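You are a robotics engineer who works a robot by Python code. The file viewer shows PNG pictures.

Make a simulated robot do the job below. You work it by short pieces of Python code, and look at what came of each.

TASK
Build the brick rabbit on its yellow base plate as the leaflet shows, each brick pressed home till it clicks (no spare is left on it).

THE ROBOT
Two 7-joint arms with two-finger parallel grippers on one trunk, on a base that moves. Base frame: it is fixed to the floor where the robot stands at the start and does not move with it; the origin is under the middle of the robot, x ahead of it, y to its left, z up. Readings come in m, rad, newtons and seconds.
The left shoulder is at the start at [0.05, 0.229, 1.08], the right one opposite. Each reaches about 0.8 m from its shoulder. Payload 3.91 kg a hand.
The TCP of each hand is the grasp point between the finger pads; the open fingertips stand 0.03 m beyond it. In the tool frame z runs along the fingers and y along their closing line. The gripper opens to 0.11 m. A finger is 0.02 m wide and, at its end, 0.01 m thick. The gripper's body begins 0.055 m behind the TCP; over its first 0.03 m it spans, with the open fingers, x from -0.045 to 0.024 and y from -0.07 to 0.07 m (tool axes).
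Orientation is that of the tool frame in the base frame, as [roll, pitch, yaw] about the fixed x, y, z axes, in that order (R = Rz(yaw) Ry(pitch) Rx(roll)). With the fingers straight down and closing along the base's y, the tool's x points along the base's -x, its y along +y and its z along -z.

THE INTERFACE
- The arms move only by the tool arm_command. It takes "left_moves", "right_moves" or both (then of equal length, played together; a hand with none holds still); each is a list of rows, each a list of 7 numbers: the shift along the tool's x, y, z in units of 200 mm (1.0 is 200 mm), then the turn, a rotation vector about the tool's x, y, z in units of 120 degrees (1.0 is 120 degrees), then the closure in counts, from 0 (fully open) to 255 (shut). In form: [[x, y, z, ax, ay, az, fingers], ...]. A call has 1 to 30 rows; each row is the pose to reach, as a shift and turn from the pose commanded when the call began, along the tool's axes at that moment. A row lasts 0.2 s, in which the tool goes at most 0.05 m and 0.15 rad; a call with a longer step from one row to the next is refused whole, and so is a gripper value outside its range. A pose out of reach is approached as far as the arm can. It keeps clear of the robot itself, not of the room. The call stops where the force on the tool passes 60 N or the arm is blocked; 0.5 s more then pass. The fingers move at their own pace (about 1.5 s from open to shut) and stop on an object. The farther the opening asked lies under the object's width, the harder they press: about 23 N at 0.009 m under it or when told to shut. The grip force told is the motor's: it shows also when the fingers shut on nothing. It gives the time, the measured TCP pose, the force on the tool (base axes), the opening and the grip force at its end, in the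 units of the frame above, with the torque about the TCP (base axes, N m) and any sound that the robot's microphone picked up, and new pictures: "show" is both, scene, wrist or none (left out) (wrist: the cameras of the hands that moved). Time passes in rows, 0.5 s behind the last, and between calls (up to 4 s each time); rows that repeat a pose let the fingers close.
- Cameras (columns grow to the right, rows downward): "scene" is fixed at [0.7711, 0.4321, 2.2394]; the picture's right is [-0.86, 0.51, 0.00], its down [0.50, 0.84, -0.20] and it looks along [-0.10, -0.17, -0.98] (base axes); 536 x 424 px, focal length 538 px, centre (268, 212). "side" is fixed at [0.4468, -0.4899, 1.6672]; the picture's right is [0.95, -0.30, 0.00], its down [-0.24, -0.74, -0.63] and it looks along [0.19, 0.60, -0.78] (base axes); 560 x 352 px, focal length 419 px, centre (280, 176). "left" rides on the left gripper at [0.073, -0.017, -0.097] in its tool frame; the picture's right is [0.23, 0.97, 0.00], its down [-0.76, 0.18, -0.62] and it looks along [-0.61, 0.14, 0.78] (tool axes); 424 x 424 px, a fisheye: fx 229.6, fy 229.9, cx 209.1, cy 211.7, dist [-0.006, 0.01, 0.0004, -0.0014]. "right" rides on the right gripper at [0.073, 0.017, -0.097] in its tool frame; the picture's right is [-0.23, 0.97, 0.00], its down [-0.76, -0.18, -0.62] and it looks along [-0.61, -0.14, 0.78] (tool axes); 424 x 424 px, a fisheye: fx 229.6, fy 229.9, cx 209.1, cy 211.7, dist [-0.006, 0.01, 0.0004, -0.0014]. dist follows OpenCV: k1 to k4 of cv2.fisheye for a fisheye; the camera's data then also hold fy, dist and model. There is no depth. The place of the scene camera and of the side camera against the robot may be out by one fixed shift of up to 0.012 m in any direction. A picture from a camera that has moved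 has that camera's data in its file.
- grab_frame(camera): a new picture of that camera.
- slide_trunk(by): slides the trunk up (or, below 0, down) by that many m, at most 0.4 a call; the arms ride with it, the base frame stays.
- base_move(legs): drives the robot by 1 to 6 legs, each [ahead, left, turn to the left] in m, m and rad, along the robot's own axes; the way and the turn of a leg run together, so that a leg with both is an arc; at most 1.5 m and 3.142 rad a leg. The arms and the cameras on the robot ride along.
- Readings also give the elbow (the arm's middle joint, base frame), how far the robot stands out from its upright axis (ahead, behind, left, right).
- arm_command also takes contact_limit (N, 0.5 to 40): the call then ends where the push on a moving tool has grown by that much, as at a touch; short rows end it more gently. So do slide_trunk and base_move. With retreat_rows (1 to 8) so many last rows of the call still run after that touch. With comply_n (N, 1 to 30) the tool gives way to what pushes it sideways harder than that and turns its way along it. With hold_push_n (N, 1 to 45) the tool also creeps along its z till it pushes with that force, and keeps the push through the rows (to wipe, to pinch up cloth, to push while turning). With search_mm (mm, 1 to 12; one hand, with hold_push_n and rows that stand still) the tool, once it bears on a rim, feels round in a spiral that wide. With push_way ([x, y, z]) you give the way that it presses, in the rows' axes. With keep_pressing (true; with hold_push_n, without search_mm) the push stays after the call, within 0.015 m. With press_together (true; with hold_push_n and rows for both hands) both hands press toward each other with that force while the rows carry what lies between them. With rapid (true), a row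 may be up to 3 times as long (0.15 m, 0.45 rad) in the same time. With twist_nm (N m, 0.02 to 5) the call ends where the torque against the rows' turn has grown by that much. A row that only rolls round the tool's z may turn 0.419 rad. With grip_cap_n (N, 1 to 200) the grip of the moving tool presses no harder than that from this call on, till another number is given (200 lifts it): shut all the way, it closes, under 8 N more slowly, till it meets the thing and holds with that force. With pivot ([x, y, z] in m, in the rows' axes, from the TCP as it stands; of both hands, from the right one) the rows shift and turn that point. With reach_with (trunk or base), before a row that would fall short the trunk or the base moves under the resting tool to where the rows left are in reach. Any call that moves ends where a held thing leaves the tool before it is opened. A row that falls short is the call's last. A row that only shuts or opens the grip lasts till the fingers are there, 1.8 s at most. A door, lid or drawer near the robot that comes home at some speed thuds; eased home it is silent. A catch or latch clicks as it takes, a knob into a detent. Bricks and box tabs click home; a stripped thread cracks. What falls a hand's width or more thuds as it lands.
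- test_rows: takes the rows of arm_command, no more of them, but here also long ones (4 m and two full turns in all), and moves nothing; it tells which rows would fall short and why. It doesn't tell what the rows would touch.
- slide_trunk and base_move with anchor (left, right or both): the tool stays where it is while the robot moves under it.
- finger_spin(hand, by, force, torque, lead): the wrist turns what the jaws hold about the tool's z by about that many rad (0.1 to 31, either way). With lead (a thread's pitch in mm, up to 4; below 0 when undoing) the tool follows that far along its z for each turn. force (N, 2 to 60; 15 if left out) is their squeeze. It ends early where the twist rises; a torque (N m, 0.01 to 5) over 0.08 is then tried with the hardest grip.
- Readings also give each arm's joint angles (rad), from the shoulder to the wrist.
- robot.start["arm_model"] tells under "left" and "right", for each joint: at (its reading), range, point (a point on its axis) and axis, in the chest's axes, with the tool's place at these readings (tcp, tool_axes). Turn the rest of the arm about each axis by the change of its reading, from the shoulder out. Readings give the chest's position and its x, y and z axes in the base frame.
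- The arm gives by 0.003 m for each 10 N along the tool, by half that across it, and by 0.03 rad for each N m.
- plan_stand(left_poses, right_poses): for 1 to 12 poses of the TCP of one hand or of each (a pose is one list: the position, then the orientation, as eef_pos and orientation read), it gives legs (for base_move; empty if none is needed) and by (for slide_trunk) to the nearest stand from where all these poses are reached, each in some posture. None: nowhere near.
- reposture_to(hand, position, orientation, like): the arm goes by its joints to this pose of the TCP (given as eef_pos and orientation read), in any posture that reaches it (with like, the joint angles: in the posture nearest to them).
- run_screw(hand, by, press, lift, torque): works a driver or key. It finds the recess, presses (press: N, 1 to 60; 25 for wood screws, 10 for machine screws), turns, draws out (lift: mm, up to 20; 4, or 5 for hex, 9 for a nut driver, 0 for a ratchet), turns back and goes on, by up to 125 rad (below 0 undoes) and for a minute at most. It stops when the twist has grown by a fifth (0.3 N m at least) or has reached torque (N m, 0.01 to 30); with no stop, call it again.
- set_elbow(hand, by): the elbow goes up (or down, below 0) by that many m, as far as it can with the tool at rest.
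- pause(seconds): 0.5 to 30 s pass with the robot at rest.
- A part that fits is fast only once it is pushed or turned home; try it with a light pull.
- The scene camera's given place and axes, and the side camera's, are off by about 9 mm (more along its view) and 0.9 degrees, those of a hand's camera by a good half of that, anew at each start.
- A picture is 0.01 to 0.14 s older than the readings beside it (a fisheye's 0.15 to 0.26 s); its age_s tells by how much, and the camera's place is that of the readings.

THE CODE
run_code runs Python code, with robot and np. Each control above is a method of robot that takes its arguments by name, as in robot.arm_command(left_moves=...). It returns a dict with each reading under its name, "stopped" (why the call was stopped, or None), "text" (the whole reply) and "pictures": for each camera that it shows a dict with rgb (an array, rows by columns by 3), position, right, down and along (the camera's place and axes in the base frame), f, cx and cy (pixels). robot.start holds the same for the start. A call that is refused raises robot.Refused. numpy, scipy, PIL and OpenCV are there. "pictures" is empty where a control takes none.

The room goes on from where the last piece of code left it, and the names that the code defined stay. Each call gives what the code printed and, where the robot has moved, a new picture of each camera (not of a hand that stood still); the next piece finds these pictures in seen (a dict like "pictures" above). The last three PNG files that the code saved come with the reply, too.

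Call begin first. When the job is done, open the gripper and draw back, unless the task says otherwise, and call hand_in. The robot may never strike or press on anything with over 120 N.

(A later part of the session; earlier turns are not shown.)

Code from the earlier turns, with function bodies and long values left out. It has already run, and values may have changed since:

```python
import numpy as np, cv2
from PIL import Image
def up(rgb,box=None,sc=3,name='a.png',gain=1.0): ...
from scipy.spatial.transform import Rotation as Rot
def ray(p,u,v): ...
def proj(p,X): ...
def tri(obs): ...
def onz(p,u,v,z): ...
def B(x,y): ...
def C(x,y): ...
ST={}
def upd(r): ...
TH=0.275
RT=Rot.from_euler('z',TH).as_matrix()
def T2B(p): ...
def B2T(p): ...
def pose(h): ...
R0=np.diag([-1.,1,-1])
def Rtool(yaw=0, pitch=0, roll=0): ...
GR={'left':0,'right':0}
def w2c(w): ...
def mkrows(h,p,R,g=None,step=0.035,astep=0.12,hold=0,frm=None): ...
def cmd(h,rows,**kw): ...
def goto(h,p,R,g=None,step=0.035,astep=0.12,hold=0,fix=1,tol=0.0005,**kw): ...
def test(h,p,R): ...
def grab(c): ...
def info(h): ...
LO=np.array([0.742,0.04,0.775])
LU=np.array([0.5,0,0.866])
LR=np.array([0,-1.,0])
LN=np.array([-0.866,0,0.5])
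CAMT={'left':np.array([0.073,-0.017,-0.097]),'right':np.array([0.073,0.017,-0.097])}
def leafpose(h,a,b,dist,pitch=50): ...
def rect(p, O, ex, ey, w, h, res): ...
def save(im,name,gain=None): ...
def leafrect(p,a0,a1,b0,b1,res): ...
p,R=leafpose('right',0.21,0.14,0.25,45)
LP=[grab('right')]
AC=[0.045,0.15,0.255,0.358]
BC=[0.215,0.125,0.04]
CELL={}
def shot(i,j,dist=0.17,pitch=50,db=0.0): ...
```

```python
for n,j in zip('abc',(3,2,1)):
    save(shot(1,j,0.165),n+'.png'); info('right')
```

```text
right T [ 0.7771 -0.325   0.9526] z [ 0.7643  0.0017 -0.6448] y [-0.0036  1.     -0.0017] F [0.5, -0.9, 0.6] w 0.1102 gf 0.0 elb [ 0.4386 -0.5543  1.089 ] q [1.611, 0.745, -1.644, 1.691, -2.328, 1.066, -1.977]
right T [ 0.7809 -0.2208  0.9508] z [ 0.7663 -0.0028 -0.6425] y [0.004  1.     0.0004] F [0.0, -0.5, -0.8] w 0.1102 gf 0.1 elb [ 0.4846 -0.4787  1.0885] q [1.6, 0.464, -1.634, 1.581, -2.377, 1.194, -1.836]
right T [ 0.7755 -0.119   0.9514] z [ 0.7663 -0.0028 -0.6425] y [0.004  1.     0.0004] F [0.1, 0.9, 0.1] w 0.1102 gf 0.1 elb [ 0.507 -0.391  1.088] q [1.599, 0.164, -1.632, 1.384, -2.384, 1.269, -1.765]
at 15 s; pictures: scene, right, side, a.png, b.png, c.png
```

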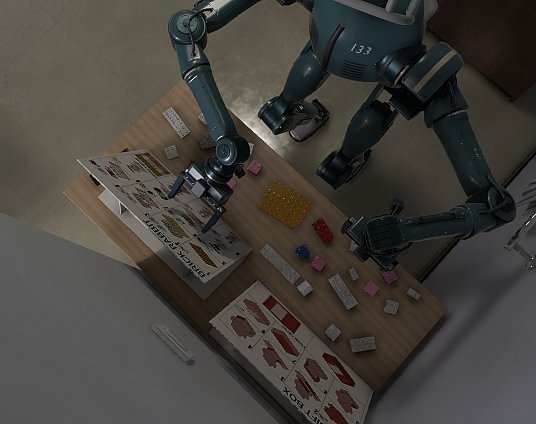

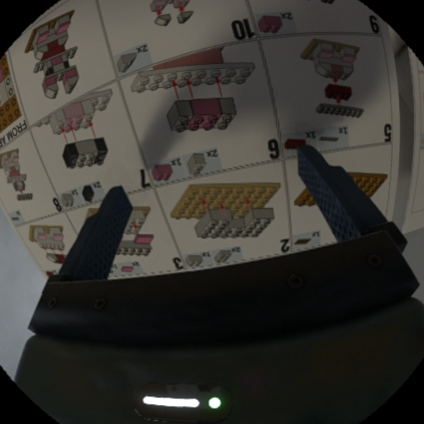

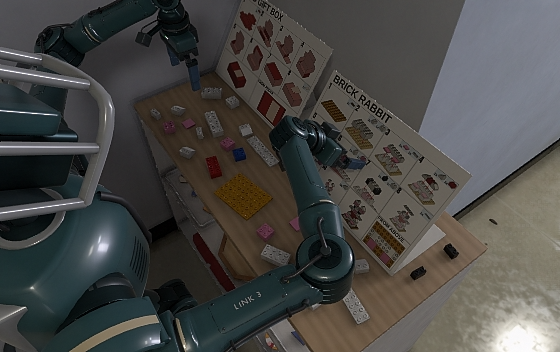

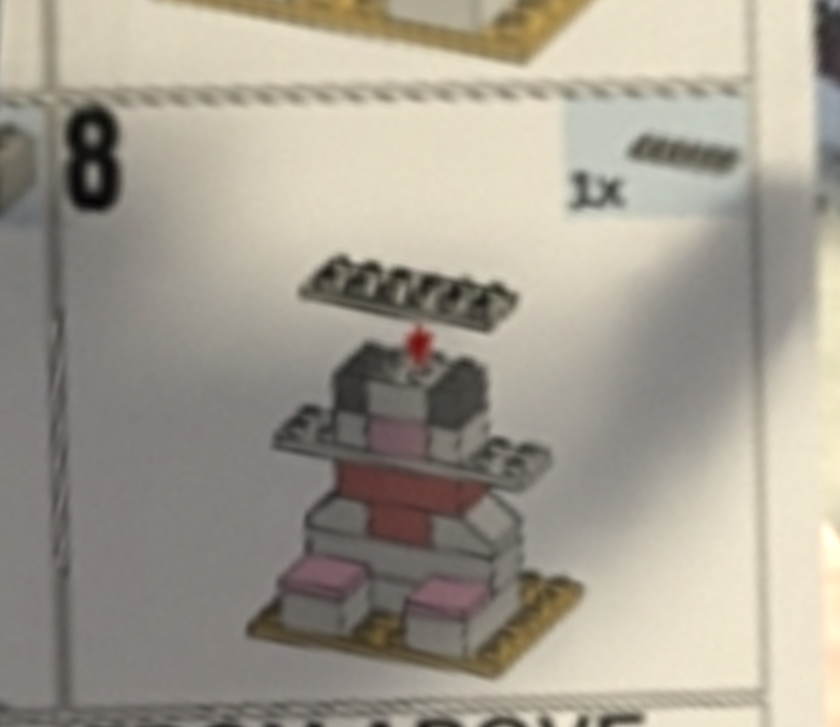

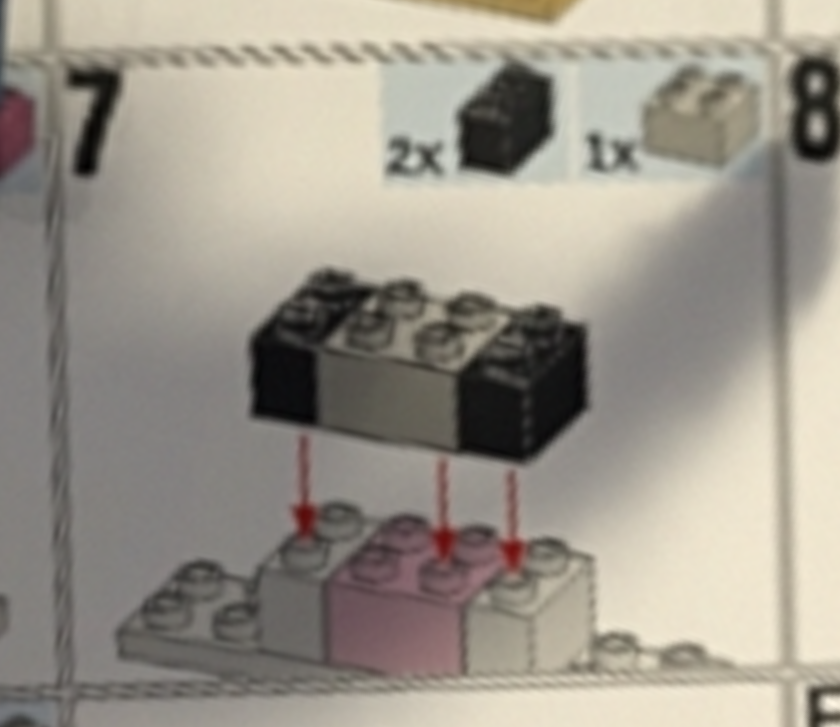

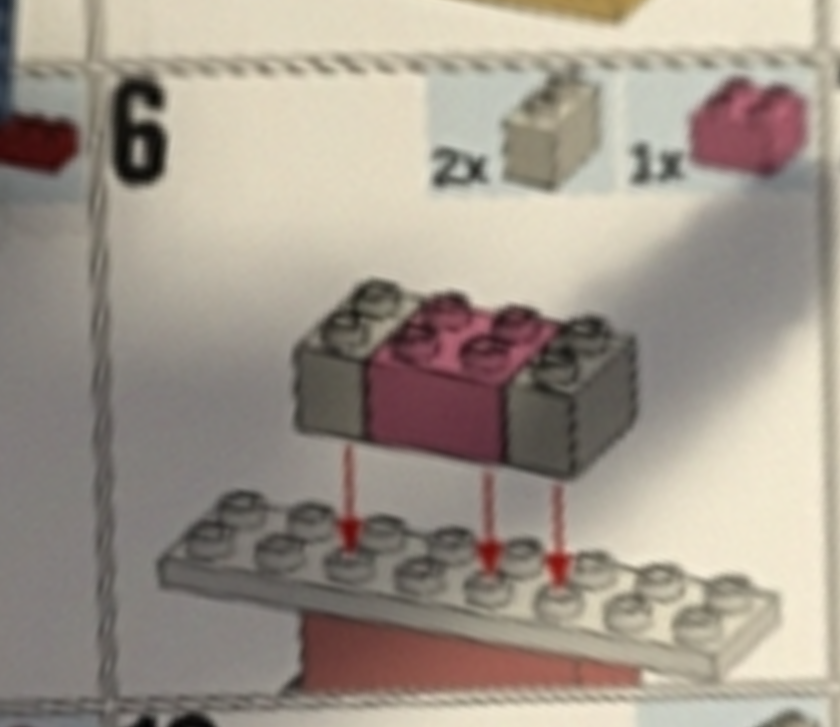

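```python
for n,(i,j) in zip('abc',((1,0),(2,0),(2,1))):
    save(shot(i,j,0.165),n+'.png'); info('right')
```

```text
right T [ 0.7777 -0.01    0.9481] z [ 0.765   0.0025 -0.6441] y [-0.0046  1.     -0.0017] F [-0.3, 0.1, 0.4] w 0.1102 gf 0.1 elb [ 0.498  -0.2797  1.0826] q [1.588, -0.195, -1.637, 0.991, -2.36, 1.239, -1.798]
right T [ 0.7339 -0.0125  0.8787] z [ 0.7669  0.0041 -0.6418] y [-0.005   1.      0.0004] F [0.1, 0.0, 0.6] w 0.1102 gf 0.1 elb [ 0.5022 -0.2969  1.0532] q [1.492, -0.143, -1.742, 1.192, -2.477, 1.274, -1.587]
right T [ 0.7349 -0.1171  0.8771] z [ 0.7695  0.0034 -0.6387] y [0.0013 1.     0.0068] F [0.0, 1.4, 1.9] w 0.1102 gf 0.1 elb [ 0.5034 -0.4027  1.0604] q [1.52, 0.194, -1.758, 1.541, -2.519, 1.274, -1.548]
at 19 s; pictures: scene, right, side, a.png, b.png, c.png
```

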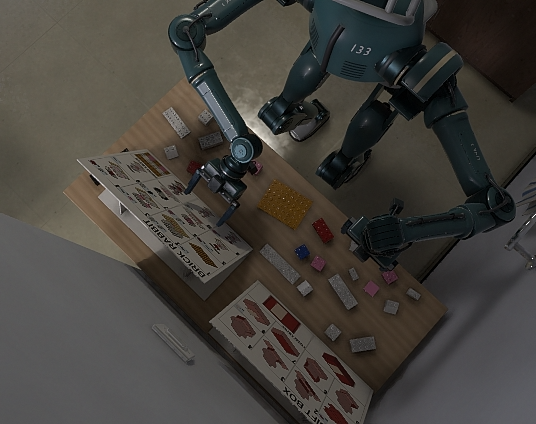

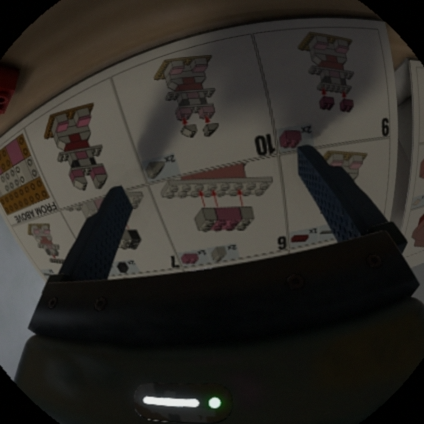

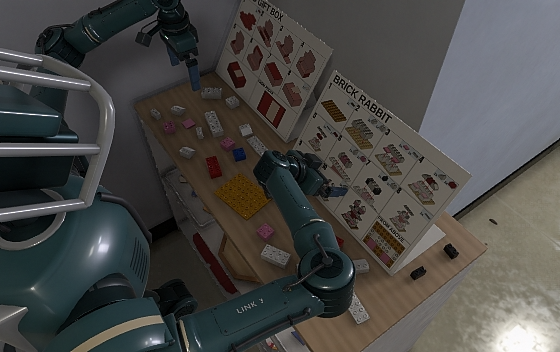

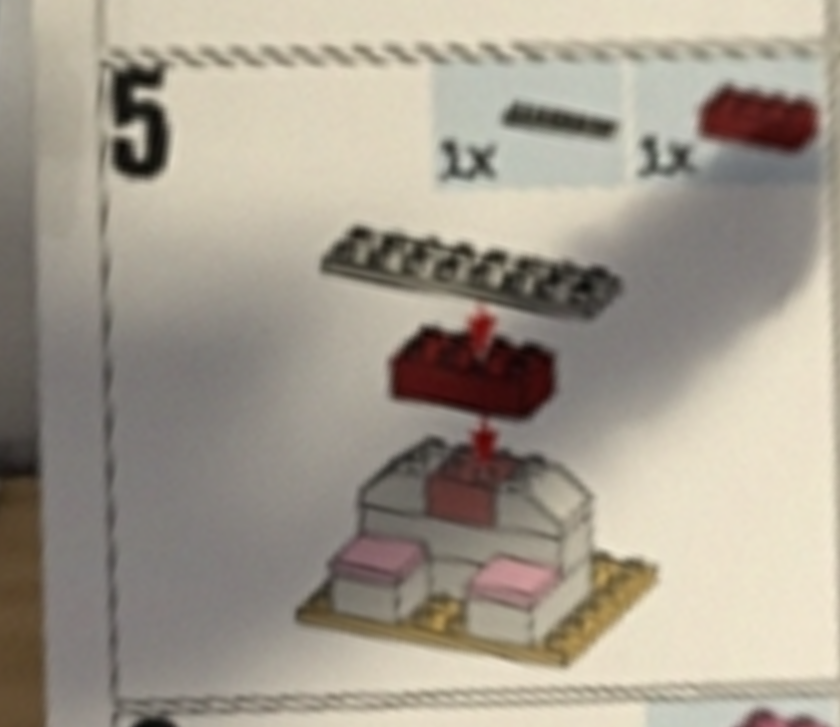

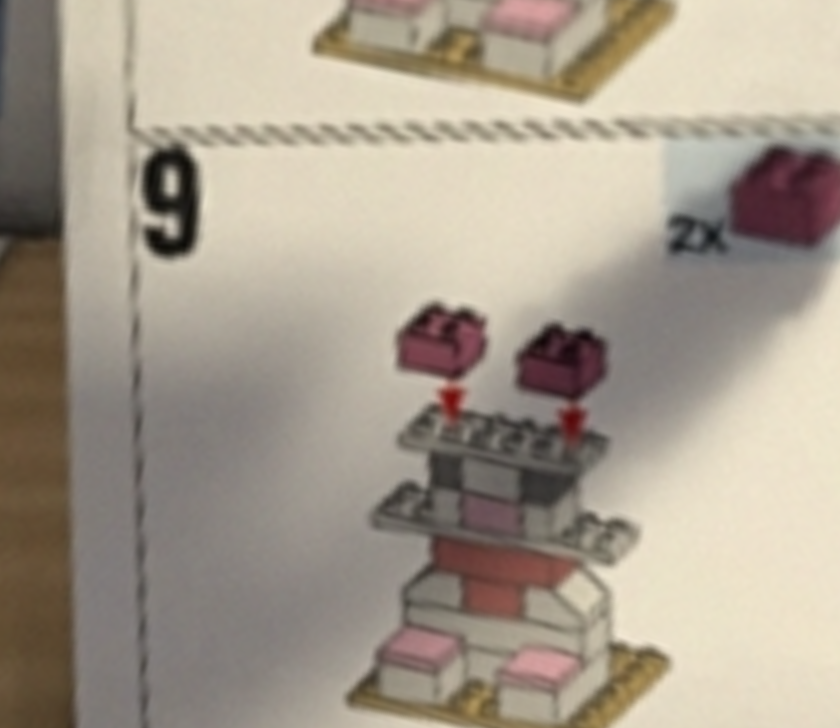

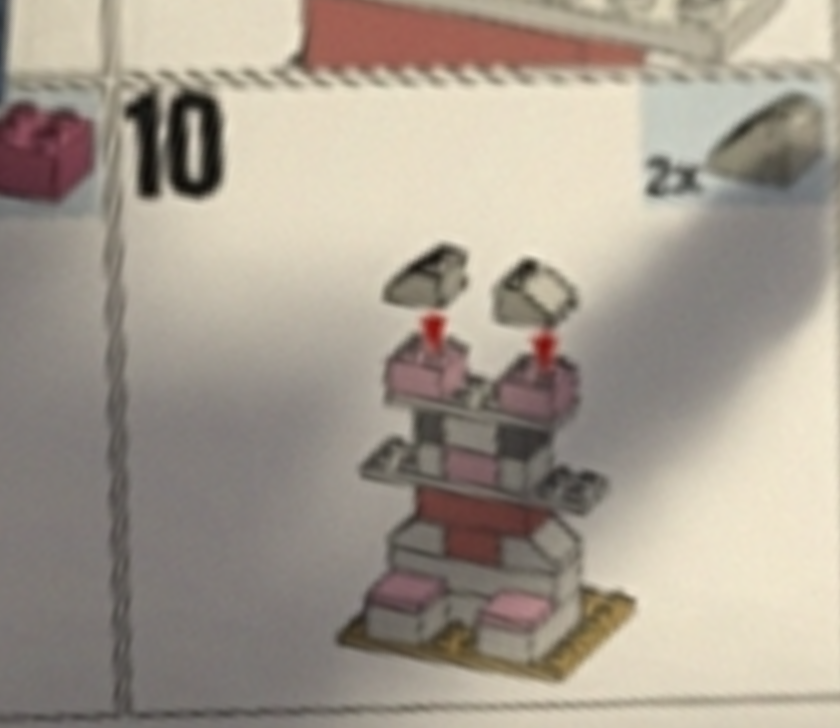

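```python
for n,(i,j) in zip('abc',((2,2),(2,3))):
    save(shot(i,j,0.165),n+'.png'); info('right')
```

```text
right T [ 0.7337 -0.223   0.8769] z [ 0.7637 -0.0033 -0.6456] y [ 0.0002  1.     -0.0049] F [0.2, 0.0, 0.8] w 0.1102 gf 0.0 elb [ 0.479  -0.4957  1.0689] q [1.552, 0.506, -1.791, 1.751, -2.525, 1.183, -1.609]
right T [ 0.737  -0.3223  0.8772] z [ 0.7656  0.002  -0.6433] y [-0.0001  1.      0.003 ] F [0.2, 1.0, 0.0] w 0.1102 gf 0.0 elb [ 0.4259 -0.5646  1.0705] q [1.562, 0.791, -1.815, 1.834, -2.538, 1.018, -1.721]
at 22 s; pictures: scene, right, side, a.png, b.png
```

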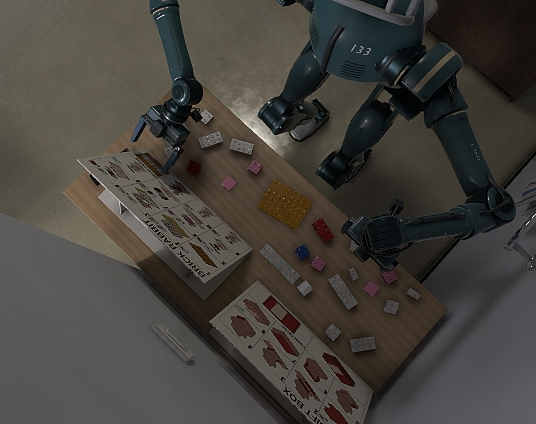

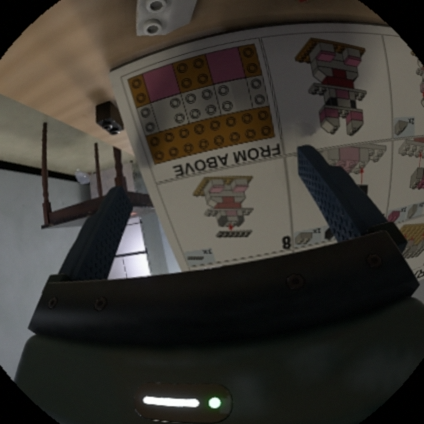

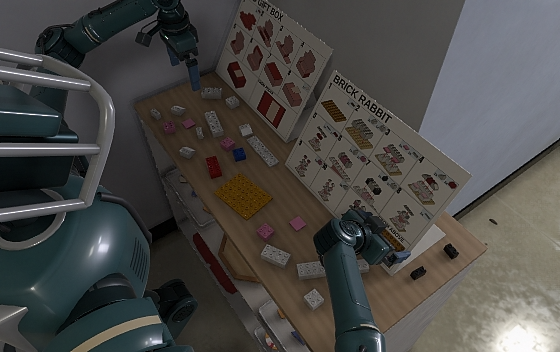

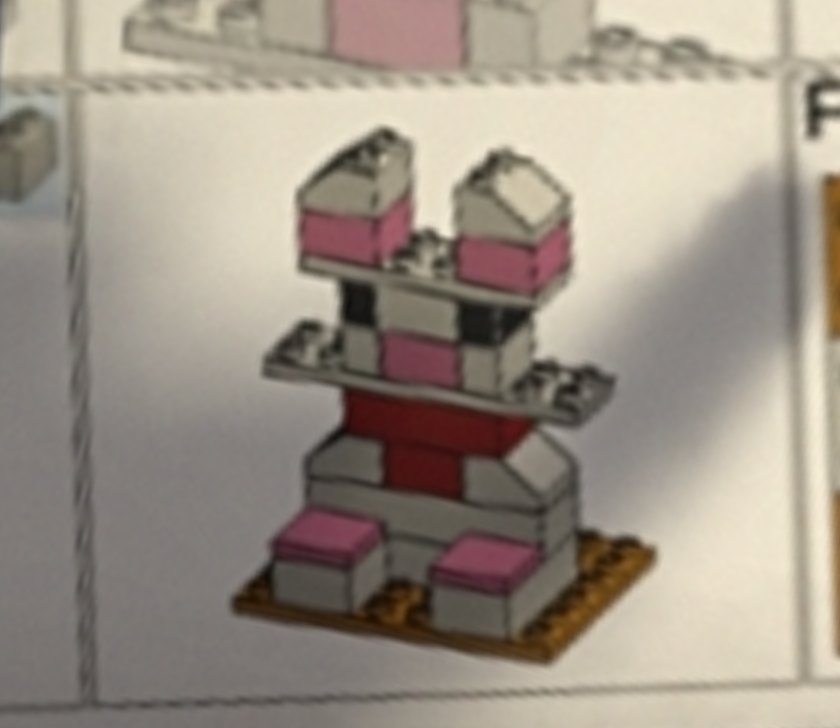

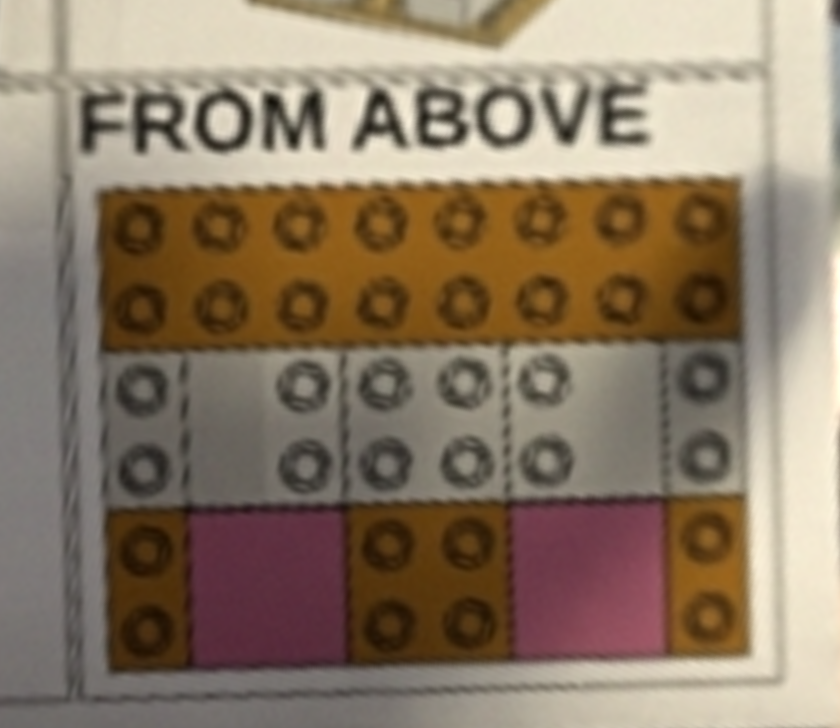

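```python
import os; print(os.cpu_count(), cv2.__version__)
goto('right',T2B([0.66,-0.25,0.95]),Rtool(0,25),fix=0)
r=goto('right',T2B([0.62,0.02,0.87]),Rtool(0,0),fix=0); info('right')
print(r['text'])
p=grab('right'); print({k:v for k,v in p.items() if k!='rgb'})
up(p['rgb'],(60,0,360,280),4,'a.png',1.8)
```

```text
2 4.12.0
right T [0.6208 0.0211 0.8673] z [-0.006  -0.0016 -1.    ] y [ 0.0064  1.     -0.0016] F [-0.1, -0.2, -0.9] w 0.1102 gf 0.1 elb [ 0.4893 -0.2484  1.0732] q [1.553, -0.305, -1.627, 0.876, -1.546, 1.525, -1.962]
time_s: 25.2
left_eef_pos: [0.4826, 0.3928, 1.0396]
left_orientation: [-3.141, 0.0, -2.871]
left_ft_force: [-0.4, 0.0, -0.1]
left_torque: [0.0, -0.01, -0.02]
left_grip_width: 0.11
left_grasp_force: 0.1
left_joint angles: [1.672, 1.182, -1.208, 1.726, 1.688, -2.016, 0.578]
left_elbow: [0.2215, 0.455, 1.098]
right_eef_pos: [0.5917, 0.1889, 0.8673]
right_orientation: [-3.14, -0.006, -2.873]
right_ft_force: [-0.1, -0.2, -0.9]
right_torque: [0.01, -0.06, 0.0]
right_grip_width: 0.1102
right_grasp_force: 0.1
right_joint angles: [1.553, -0.305, -1.627, 0.876, -1.546, 1.525, -1.962]
right_elbow: [0.5384, -0.1062, 1.0732]
right joints allow a turn about the tool's z of: [4.887, -1.047]
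trunk travel left (down, up): [-0.3, 0.203]
robot x, y, heading: [0.1767, -0.0892, 0.268]
stands out: [0.516, 0.295, 0.574, 0.295]
chest position: [0.179, -0.0836, 1.0783]
chest axes: [[0.9639, 0.2661, -0.0001], [-0.2661, 0.9639, 0.0002], [0.0001, -0.0002, 1.0]]
{'position': array([0.516 , 0.1865, 0.9648]), 'right': array([-0.0427,  0.9991, -0.0035]), 'down': array([0.7849, 0.0357, 0.6186]), 'along': array([ 0.6181,  0.0236, -0.7857]), 'f': 229.6, 'cx': 209.1, 'cy': 211.7, 'fy': 229.9, 'dist': array([-0.006 ,  0.01  ,  0.0004, -0.0014]), 'model': 'fisheye', 'age_s': 0.221}
at 25 s; pictures: scene, right, side, a.png
```

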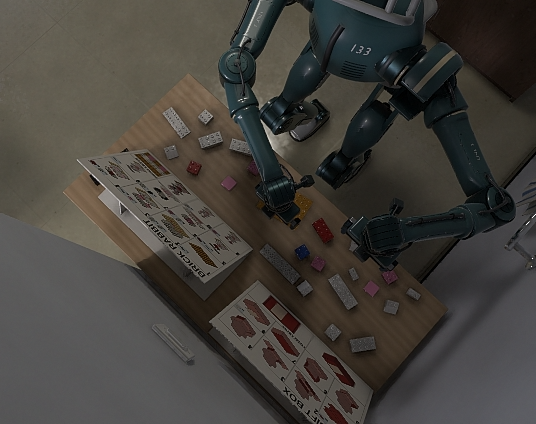

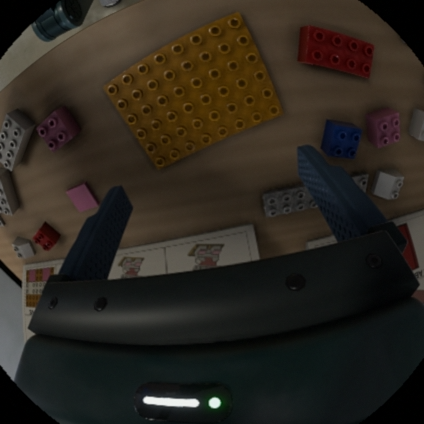

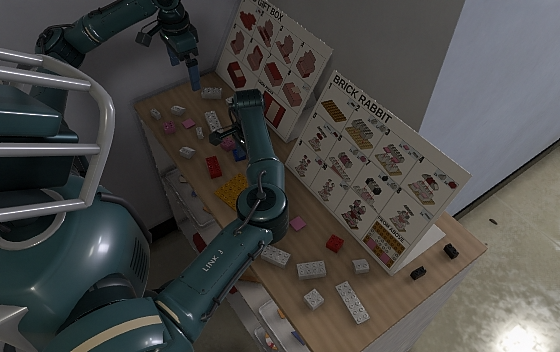

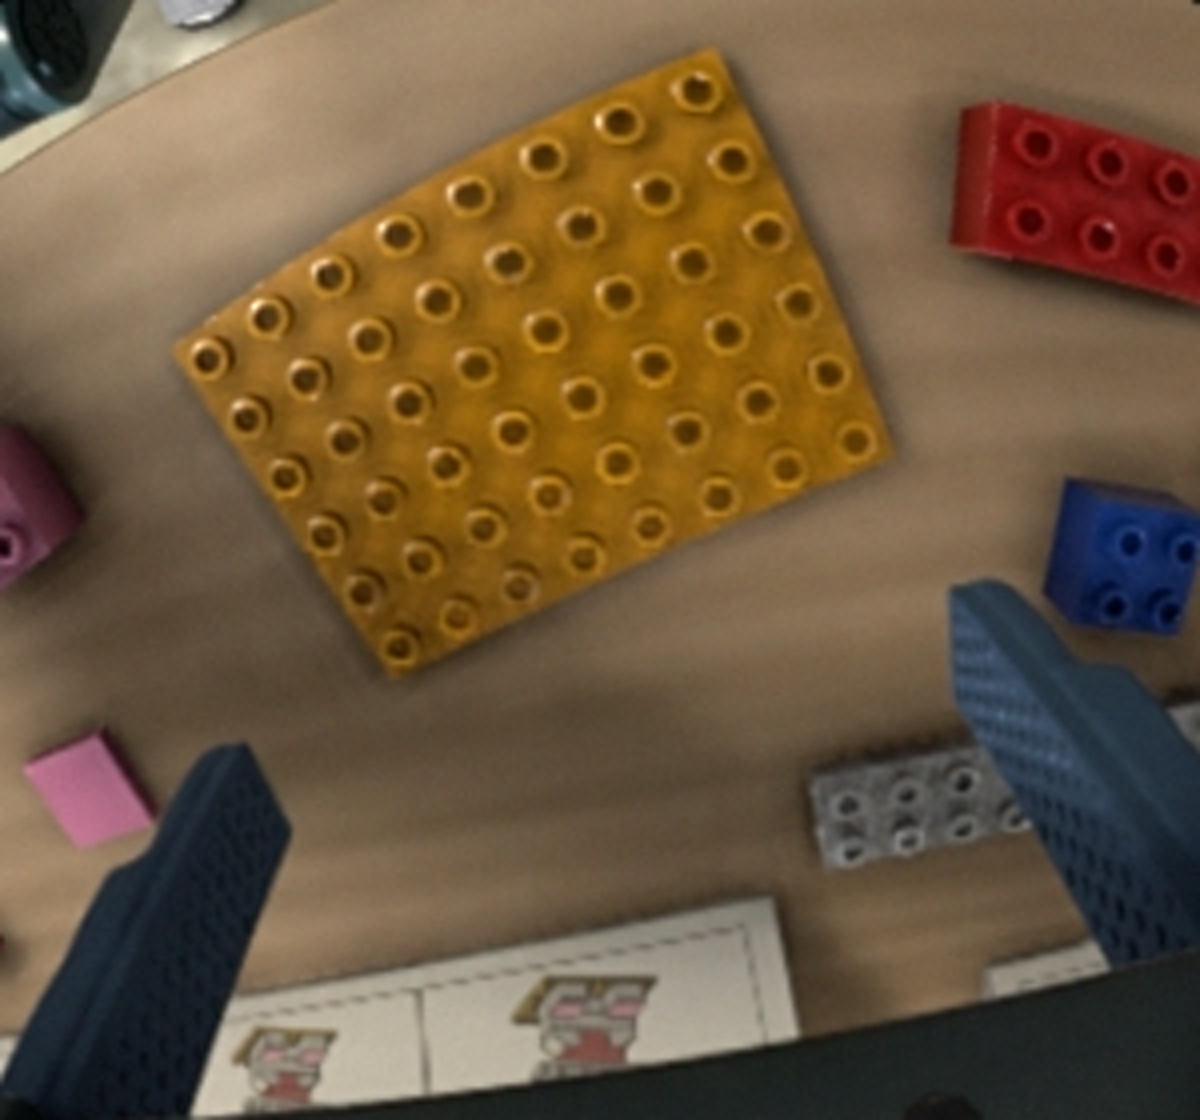

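```python
goto('right',T2B([0.58,-0.08,0.93]),Rtool(0,0),fix=0)
r=upd(robot.base_move(legs=[[0.035,0.025,0]])); print(ST['robot x, y, heading'],B2T(ST['chest position']),ST['stands out'])
def snap(h,n=3):
    ps=[grab(h) for k in range(n)]
    q=dict(ps[-1]); q['rgb']=np.mean([x['rgb'].astype(np.float32) for x in ps],0)
    q['hand']=h; q['tp'],q['tR']=pose(h); q['w']=ST[h+'_grip_width']; q['q']=ST[h+'_joint angles']
    return q
def settle(t=0.5): return upd(robot.pause(seconds=t))
PC=np.array([0.584,0.017,0.78])
def viewpose(h,tgt,yaw,pitch,dist,ang=15,roll=0,side=0):
    # camera looks at tgt along direction 'ang' deg from tool z toward -x
    R=Rtool(yaw,pitch,roll); d=np.array([-np.sin(np.radians(ang)),side,np.cos(np.radians(ang))]); d/=np.linalg.norm(d)
    return T2B(tgt)-R@(d*dist+CAMT[h]),R
CALR=[]
for yaw,pitch,dist,ang,roll in [(0,0,0.21,12,0),(0,0,0.27,20,0),(45,0,0.21,15,0),(100,0,0.21,12,0),(100,0,0.26,22,0),(135,0,0.21,15,0),(70,-20,0.21,15,0),(70,15,0.22,10,0),(30,0,0.22,15,18),(-35,0,0.21,15,0)]:
    p,R=viewpose('right',PC,yaw,pitch,dist,ang,roll)
    t=test('right',p,R); print(yaw,pitch,B2T(p),t[:100])
    if not t.startswith('every'): continue
    goto('right',p,R,fix=0); settle()
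    CALR.append(snap('right')); info('right')
m=np.vstack([np.hstack([c['rgb'][:280] for c in (CALR+CALR)[k:k+4]]) for k in (0,4,8)]); save(m,'a.png',1.8)
```

```text
[0.202, -0.0471, 0.272] [ 0.182  -0.1041  1.0782] [0.477, 0.295, 0.574, 0.295]
0 0 [ 0.6133 -0.      0.8884] every row is in reach
right T [ 0.6134 -0.0005  0.8892] z [-0.001  -0.0016 -1.    ] y [-0.0056  1.     -0.0016] F [0.6, 0.9, 0.1] w 0.1102 gf 0.0 elb [ 0.5403 -0.2931  1.0898] q [1.599, -0.073, -1.604, 1.325, -1.534, 1.545, -1.756]
0 0 [ 0.5647 -0.      0.9367] every row is in reach
right T [0.5651 0.0002 0.9348] z [-0.003   0.0006 -1.    ] y [0.0044 1.     0.0006] F [-0.5, -0.2, 0.0] w 0.1102 gf 0.1 elb [ 0.5391 -0.3006  1.1107] q [1.676, -0.051, -1.534, 1.499, -1.466, 1.609, -1.588]
45 0 [0.6092 0.0182 0.8858] every row is in reach
right T [0.6095 0.0176 0.886 ] z [ 0.0011 -0.004  -1.    ] y [-0.7051  0.7091 -0.0036] F [-0.6, -0.3, 0.3] w 0.1102 gf 0.0 elb [ 0.5358 -0.2726  1.082 ] q [1.587, -0.136, -1.595, 1.265, -1.55, 1.553, -2.529]
100 0 [0.5956 0.0488 0.8884] right hand would fall short: row 4, 5, 6, 7 (row 4: joint 7 at its end (1 is at the shoulder); short
100 0 [ 0.605  -0.0041  0.9241] right hand would fall short: row 4, 5, 6, 7 (row 4: joint 7 at its end (1 is at the shoulder); short
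135 0 [0.5828 0.0422 0.8858] right hand would fall short: row 4, 5, 6, 7, 8, 9, 10, 11 (row 4: joint 7 at its end (1 is at the sh
70 -20 [0.6183 0.0617 0.8731] right hand would fall short: row 3, 4 (row 3: joint 2, 7 at its end (1 is at the shoulder); short by
70 15 [0.6009 0.0137 0.9046] every row is in reach
right T [0.601  0.014  0.9047] z [ 0.0896  0.2451 -0.9654] y [-0.9399  0.3414 -0.0006] F [0.3, 0.5, -0.5] w 0.1102 gf 0.2 elb [ 0.5426 -0.3283  1.0786] q [1.571, 0.047, -1.539, 1.555, -1.646, 1.347, -2.855]
30 0 [ 0.6238 -0.0199  0.8846] every row is in reach
right T [ 0.6238 -0.0191  0.8848] z [-0.1602  0.2681 -0.95  ] y [-0.4764  0.8219  0.3123] F [-0.4, 0.2, 0.0] w 0.1102 gf 0.0 elb [ 0.5388 -0.3467  1.0503] q [1.477, 0.106, -1.485, 1.37, -1.436, 1.419, -2.429]
-35 0 [ 0.5895 -0.0076  0.8858] every row is in reach
right T [ 0.5887 -0.0075  0.8843] z [ 0.0112  0.0002 -0.9999] y [0.5749 0.8182 0.0066] F [0.2, 0.0, -0.1] w 0.1102 gf 0.0 elb [ 0.5382 -0.3066  1.0888] q [1.607, -0.031, -1.621, 1.461, -1.541, 1.522, -1.044]
at 40 s; pictures: scene, right, left, side, a.png
```

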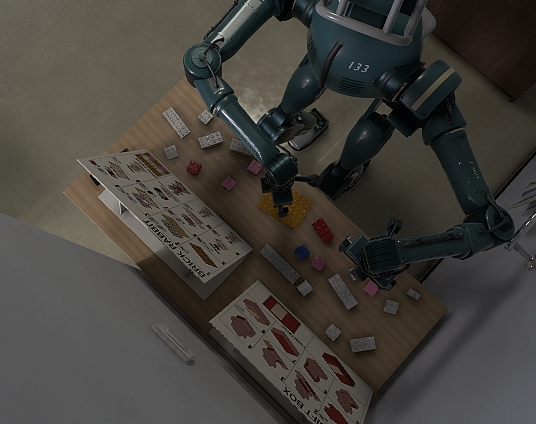

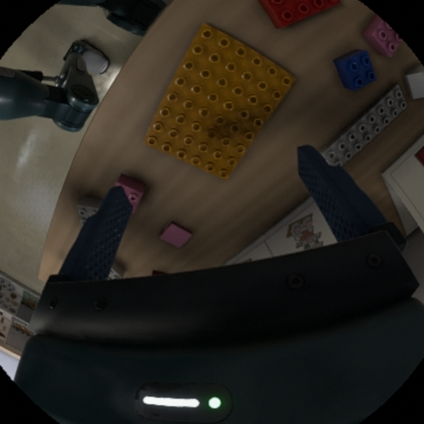

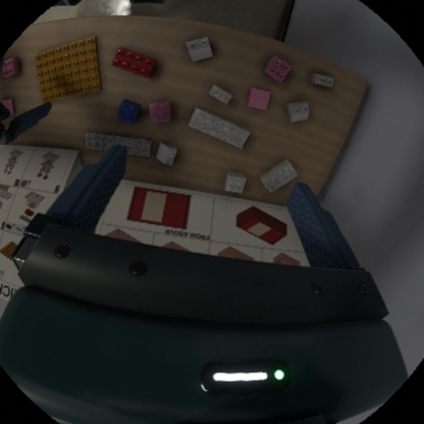

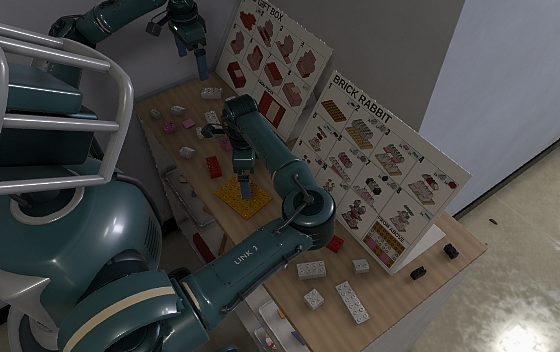

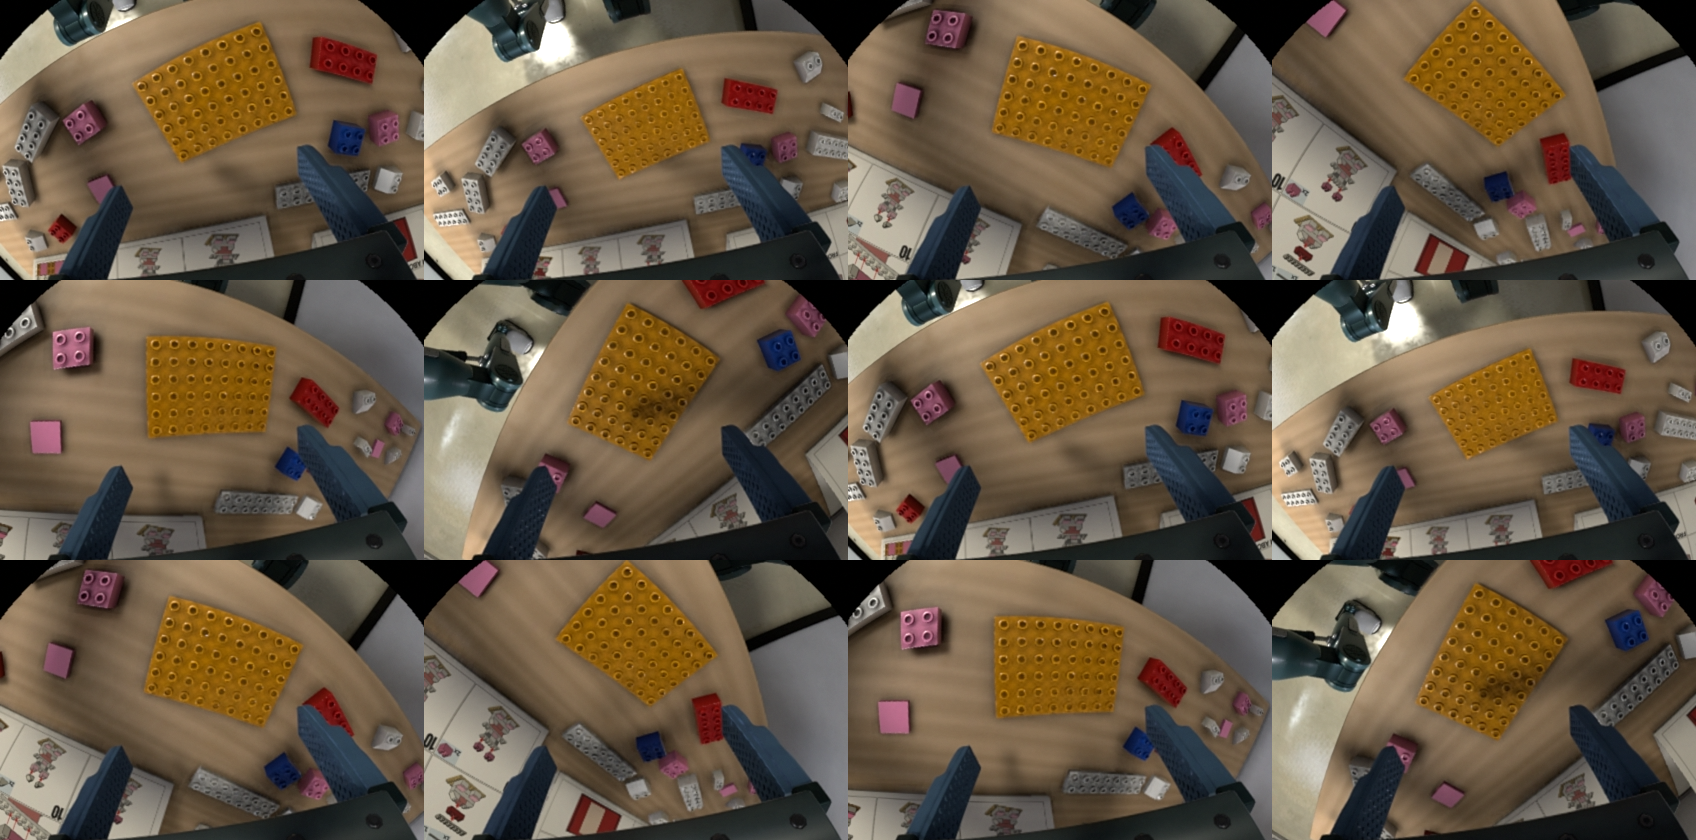

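```python
for yaw,pitch,dist,ang,roll in [(-77,0,0.21,12,0),(-77,0,0.19,20,0),(-77,0,0.28,24,0),(-77,-18,0.22,15,0),(-77,0,0.22,15,-18),(-120,0,0.21,15,0),(-165,0,0.21,15,0),(-110,15,0.22,10,0),(-60,0,0.21,22,0)]:
    p,R=viewpose('right',PC,yaw,pitch,dist,ang,roll)
    t=test('right',p,R); print(yaw,pitch,B2T(p),t[:100])
    if not t.startswith('every'): continue
    goto('right',p,R,fix=0); settle()
    CALR.append(snap('right')); info('right')
m=np.vstack([np.hstack([c['rgb'][:280] for c in (CALR+CALR)[k:k+4]]) for k in (6,10,14)]); save(m,'a.png',1.8)
```

```text
-77 0 [ 0.574  -0.0154  0.8884] every row is in reach
right T [ 0.5753 -0.0166  0.8892] z [-0.0035 -0.0008 -1.    ] y [ 0.9741  0.2262 -0.0036] F [0.4, 0.0, -0.1] w 0.1102 gf 0.1 elb [ 0.5426 -0.3132  1.0909] q [1.62, -0.003, -1.62, 1.529, -1.517, 1.525, -0.272]
-77 0 [0.5692 0.0054 0.8615] every row is in reach
right T [0.568  0.0076 0.8613] z [-0.0054 -0.0013 -1.    ] y [ 0.9741  0.2262 -0.0056] F [-0.4, 0.0, 0.1] w 0.1102 gf 0.1 elb [ 0.5388 -0.2912  1.0756] q [1.573, -0.08, -1.658, 1.464, -1.555, 1.487, -0.262]
-77 0 [0.5582 0.053  0.9388] every row is in reach
right T [0.5581 0.0537 0.9393] z [ 0.0016  0.0045 -1.    ] y [0.9747 0.2233 0.0026] F [-0.8, 0.4, 0.4] w 0.1102 gf 0.1 elb [ 0.5269 -0.2474  1.1146] q [1.696, -0.222, -1.538, 1.318, -1.456, 1.6, -0.26]
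-77 -18 [ 0.5789 -0.0365  0.8849] every row is in reach
right T [ 0.5781 -0.0388  0.8863] z [-0.0629  0.2966 -0.9529] y [0.9753 0.221  0.0044] F [0.6, 0.1, 0.7] w 0.1102 gf 0.0 elb [ 0.5321 -0.3907  1.054 ] q [1.494, 0.246, -1.522, 1.707, -1.539, 1.319, -0.354]
-77 0 [0.6066 0.0057 0.8951] every row is in reach
right T [0.6064 0.0066 0.8939] z [-0.3043 -0.0661 -0.9503] y [ 0.9258  0.2143 -0.3113] F [-0.1, 0.4, -0.4] w 0.1102 gf 0.0 elb [ 0.5311 -0.2496  1.075 ] q [1.564, -0.209, -1.574, 0.974, -1.311, 1.745, -0.599]
-120 0 [0.56   0.0094 0.8858] every row is in reach
right T [0.5606 0.0084 0.8855] z [-0.0031  0.0018 -1.    ] y [ 0.8694 -0.4941 -0.0036] F [0.3, -0.6, 0.2] w 0.1102 gf 0.1 elb [ 0.5387 -0.2919  1.0987] q [1.646, -0.079, -1.66, 1.492, -1.487, 1.48, 0.506]
-165 0 [0.5616 0.0286 0.8858] every row is in reach
right T [0.5615 0.0279 0.8852] z [ 0.0016 -0.0023 -1.    ] y [ 0.2542 -0.9672  0.0026] F [0.5, -0.5, 0.4] w 0.1102 gf 0.1 elb [ 0.5335 -0.2721  1.1067] q [1.684, -0.15, -1.691, 1.415, -1.438, 1.457, 1.288]
-110 15 [0.5671 0.0203 0.9046] every row is in reach
right T [0.5672 0.0206 0.9059] z [-0.0933 -0.2448 -0.9651] y [ 0.94   -0.341  -0.0044] F [0.0, 0.3, 0.2] w 0.1102 gf 0.0 elb [ 0.5195 -0.2267  1.1073] q [1.688, -0.295, -1.67, 1.145, -1.36, 1.756, 0.201]
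-60 0 [0.5664 0.0134 0.8777] every row is in reach
right T [0.5675 0.0137 0.8772] z [ 0.0046 -0.0008 -1.    ] y [0.8652 0.5014 0.0036] F [0.4, -0.8, 0.1] w 0.1102 gf 0.0 elb [ 0.5399 -0.2856  1.0871] q [1.611, -0.096, -1.641, 1.457, -1.527, 1.501, -0.552]
at 58 s; pictures: scene, right, side, a.png
```

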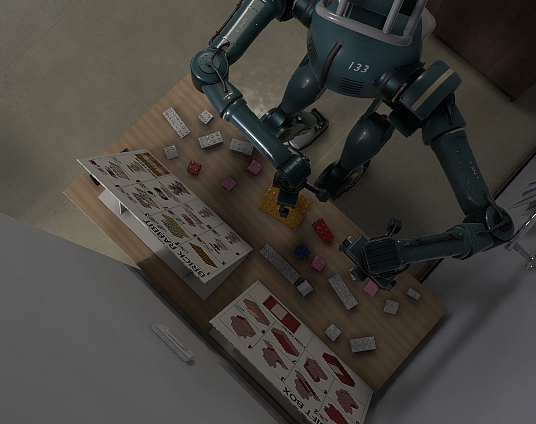

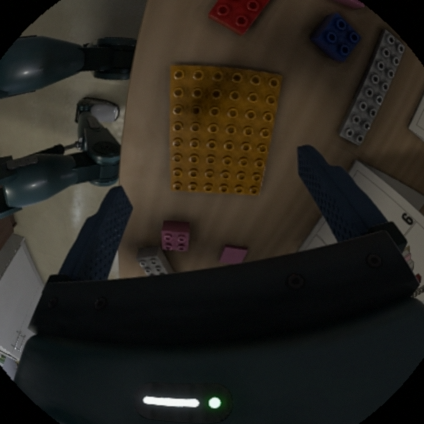

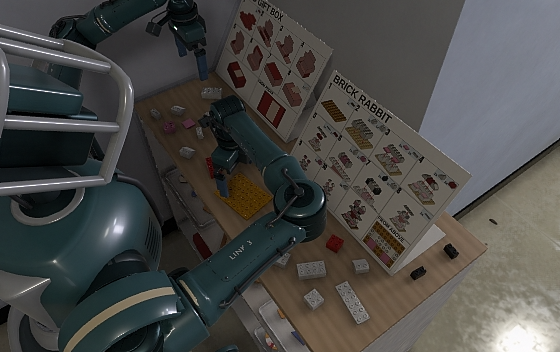

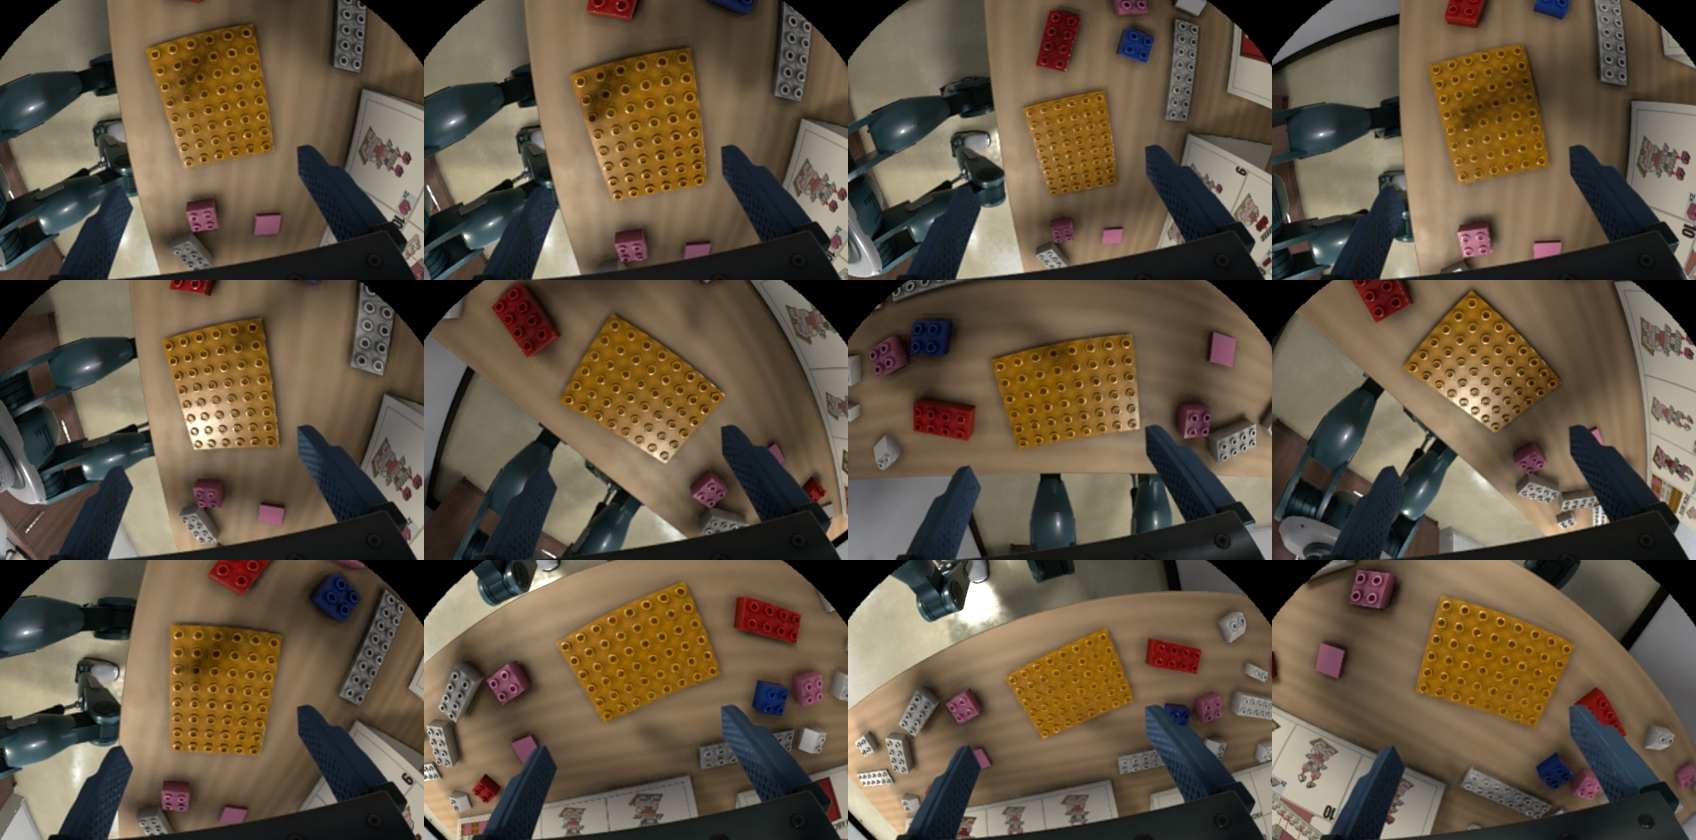

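```python
from scipy.optimize import least_squares, minimize
from scipy import ndimage as ndi
def Hm(R,p):
    H=np.eye(4);H[:3,:3]=R;H[:3,3]=p;return H
def Hv(v): return Hm(Rot.from_rotvec(v[3:6]).as_matrix(),v[:3])
def Hz(x,y,z,a): return Hm(Rot.from_euler('z',a).as_matrix(),[x,y,z])
inv=np.linalg.inv
def tf(H,X): return np.asarray(X)@H[:3,:3].T+H[:3,3]
HT=Hm(RT,[0,0,0])
def camH(q): return Hm(np.array([q['right'],q['down'],q['along']]).T,q['position'])
def toolH(q): return inv(HT)@Hm(q['tR'],q['tp'])     # tool in table frame
def withH(q,H):
    c=dict(q);c['right'],c['down'],c['along']=H[:3,0],H[:3,1],H[:3,2];c['position']=H[:3,3];return c
def nominal(qs):
    Hs=[inv(Hm(q['tR'],q['tp']))@camH(q) for q in qs]
    print('spread',np.std([H[:3,3] for H in Hs],0))
    return Hm(Rot.from_matrix([H[:3,:3] for H in Hs]).mean().as_matrix(),np.mean([H[:3,3] for H in Hs],0))
HE0={'right':nominal(CALR)}; print(HE0['right'])
HE={'right':HE0['right'].copy()}
def cam(q): return withH(q,toolH(q)@HE[q['hand']])     # calibrated camera, table frame
def rectH(c,H,w,h,res):
    # picture of plane z=0 of frame H, x right, y up
    return rect(c,tf(H,[-w/2,h/2,0]),H[:3,0],-H[:3,1],w,h,res)
PIT=0.016
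def studgrid(nx,ny,pit=None):
    pit=pit or PIT
    return np.array([[(i-(nx-1)/2)*pit,(j-(ny-1)/2)*pit,0] for i in range(nx) for j in range(ny)])
def studtemp(res):
    n=int(0.0055*res);yy,xx=np.mgrid[-n:n+1,-n:n+1]/res;r=np.hypot(xx,yy)
    t=np.where(r<0.003,-1.,np.where(r<0.0047,1,0)); t=ndi.gaussian_filter(t,0.0006*res)
    return t.astype(np.float32),n
def findstuds(c,H,pts,win=0.003,res=4000,minc=0.35):
    w=2*np.abs(pts[:,0]).max()+0.03;h=2*np.abs(pts[:,1]).max()+0.03
    w=round(w*res/2)*2/res+1e-9;h=round(h*res/2)*2/res+1e-9
    im=rectH(c,H,w,h,res); g=np.log(np.maximum(im,0).mean(2)+8).astype(np.float32)
    t,n=studtemp(res); m=np.pad(cv2.matchTemplate(g,t,cv2.TM_CCOEFF_NORMED),n)
    out=[];k=int(win*res)
    for P in pts:
        u=int(round((P[0]+w/2)*res-.5));v=int(round((h/2-P[1])*res-.5))
        sub=m[v-k:v+k+1,u-k:u+k+1];a,b=np.unravel_index(sub.argmax(),sub.shape)
        if sub[a,b]<minc or a in(0,2*k) or b in(0,2*k): continue
        da=0.5*(sub[a-1,b]-sub[a+1,b])/(sub[a-1,b]-2*sub[a,b]+sub[a+1,b]);db=0.5*(sub[a,b-1]-sub[a,b+1])/(sub[a,b-1]-2*sub[a,b]+sub[a,b+1])
        Q=np.array([(u-k+b+db+.5)/res-w/2,h/2-(v-k+a+da+.5)/res,0])
        out.append((P,proj(c,tf(H,Q)),sub[a,b]))
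    return out,im
def pnp(c,H,ob):
    P=np.array([o[0] for o in ob]);U=np.array([o[1] for o in ob])
    f=lambda v:(proj(c,tf(H@Hv(v),P))-U).ravel()
    r=least_squares(f,np.zeros(6),loss='soft_l1',f_scale=0.3,x_scale=[.001]*3+[.01]*3)
    return H@Hv(r.x),np.sqrt(np.mean(r.fun**2))
def yellow(im):
    im=np.maximum(im,0);return (im[...,2]<0.35*im[...,0])&(im[...,1]>0.45*im[...,0])&(im[...,0]>30)
def platefit(c,z=0.78):
    H=Hz(0.584,0.017,z,np.radians(13)); res=2000
    m=yellow(rectH(c,H,0.16,0.19,res)); m=ndi.binary_opening(ndi.binary_closing(m,iterations=4),iterations=3)
    pts=np.argwhere(m)[:,::-1].astype(np.float32); (u,v),(a,b),an=cv2.minAreaRect(pts)
    an=(an+45)%90-45; sc=np.sqrt(a*b/res**2/(0.096*0.128))
    H=H@Hz((u+.5)/res-0.08,0.095-(v+.5)/res,0,-np.radians(an))
    H[:3,3]=c['position']+(H[:3,3]-c['position'])/sc; H[2,3]+=0.003
    for win in (0.005,0.003,0.002):
        ob,im=findstuds(c,H,studgrid(6,8),win); H,e=pnp(c,H,ob)
    return H,e,ob,im
def six(H): return np.r_[H[:3,3]*1000,Rot.from_matrix(H[:3,:3]).as_euler('xyz',degrees=True)].round(2)
ims=[]
for q in CALR:
    H,e,ob,im=platefit(cam(q)); q['ob']=ob; q['Hcp']=inv(camH(cam(q)))@H; ims.append(im); print(six(H),round(e,2),len(ob))
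save(np.vstack([np.hstack(ims[k:k+5]) for k in (0,5,10)])[::2,::2],'a.png')
```

```text
spread [0.0007 0.0007 0.0009]
[[-0.2271 -0.7616 -0.6069  0.0731]
 [ 0.9739 -0.1777 -0.1414  0.0171]
 [-0.0002 -0.6232  0.7821 -0.0966]
 [ 0.      0.      0.      1.    ]]
[575.6   14.89 776.09  -0.75   0.03  13.24] 0.1 48
[574.39  14.91 776.76  -0.34   0.14  13.16] 0.14 48
[577.3   10.33 775.29  -0.13  -0.54  13.13] 0.13 48
[579.36   7.78 774.66  -0.37  -0.57  12.96] 0.13 48
[577.17  10.32 775.56  -0.45  -0.08  13.07] 0.14 48
[576.08  17.51 774.8   -0.75   0.33  13.19] 0.11 48
[579.99  18.31 775.57  -0.5    0.76  13.33] 0.14 48
[578.58  19.57 775.49  -0.17   0.9   13.22] 0.18 48
[579.57  19.74 775.74  -0.22   1.25  12.99] 0.19 48
[578.46  17.82 778.09  -0.18   0.44  13.19] 0.14 48
[580.6   20.69 776.78   0.06   0.36  13.  ] 0.24 37
[581.46  18.68 777.09  -0.55   1.55  13.35] 0.29 47
[584.99  15.84 775.43   0.04   0.61  13.17] 0.17 48
[580.89  20.25 775.53   0.54   1.79  12.91] 0.29 48
[577.81  19.09 775.2   -0.59   0.77  13.  ] 0.13 48
at 58 s; pictures: a.png
```

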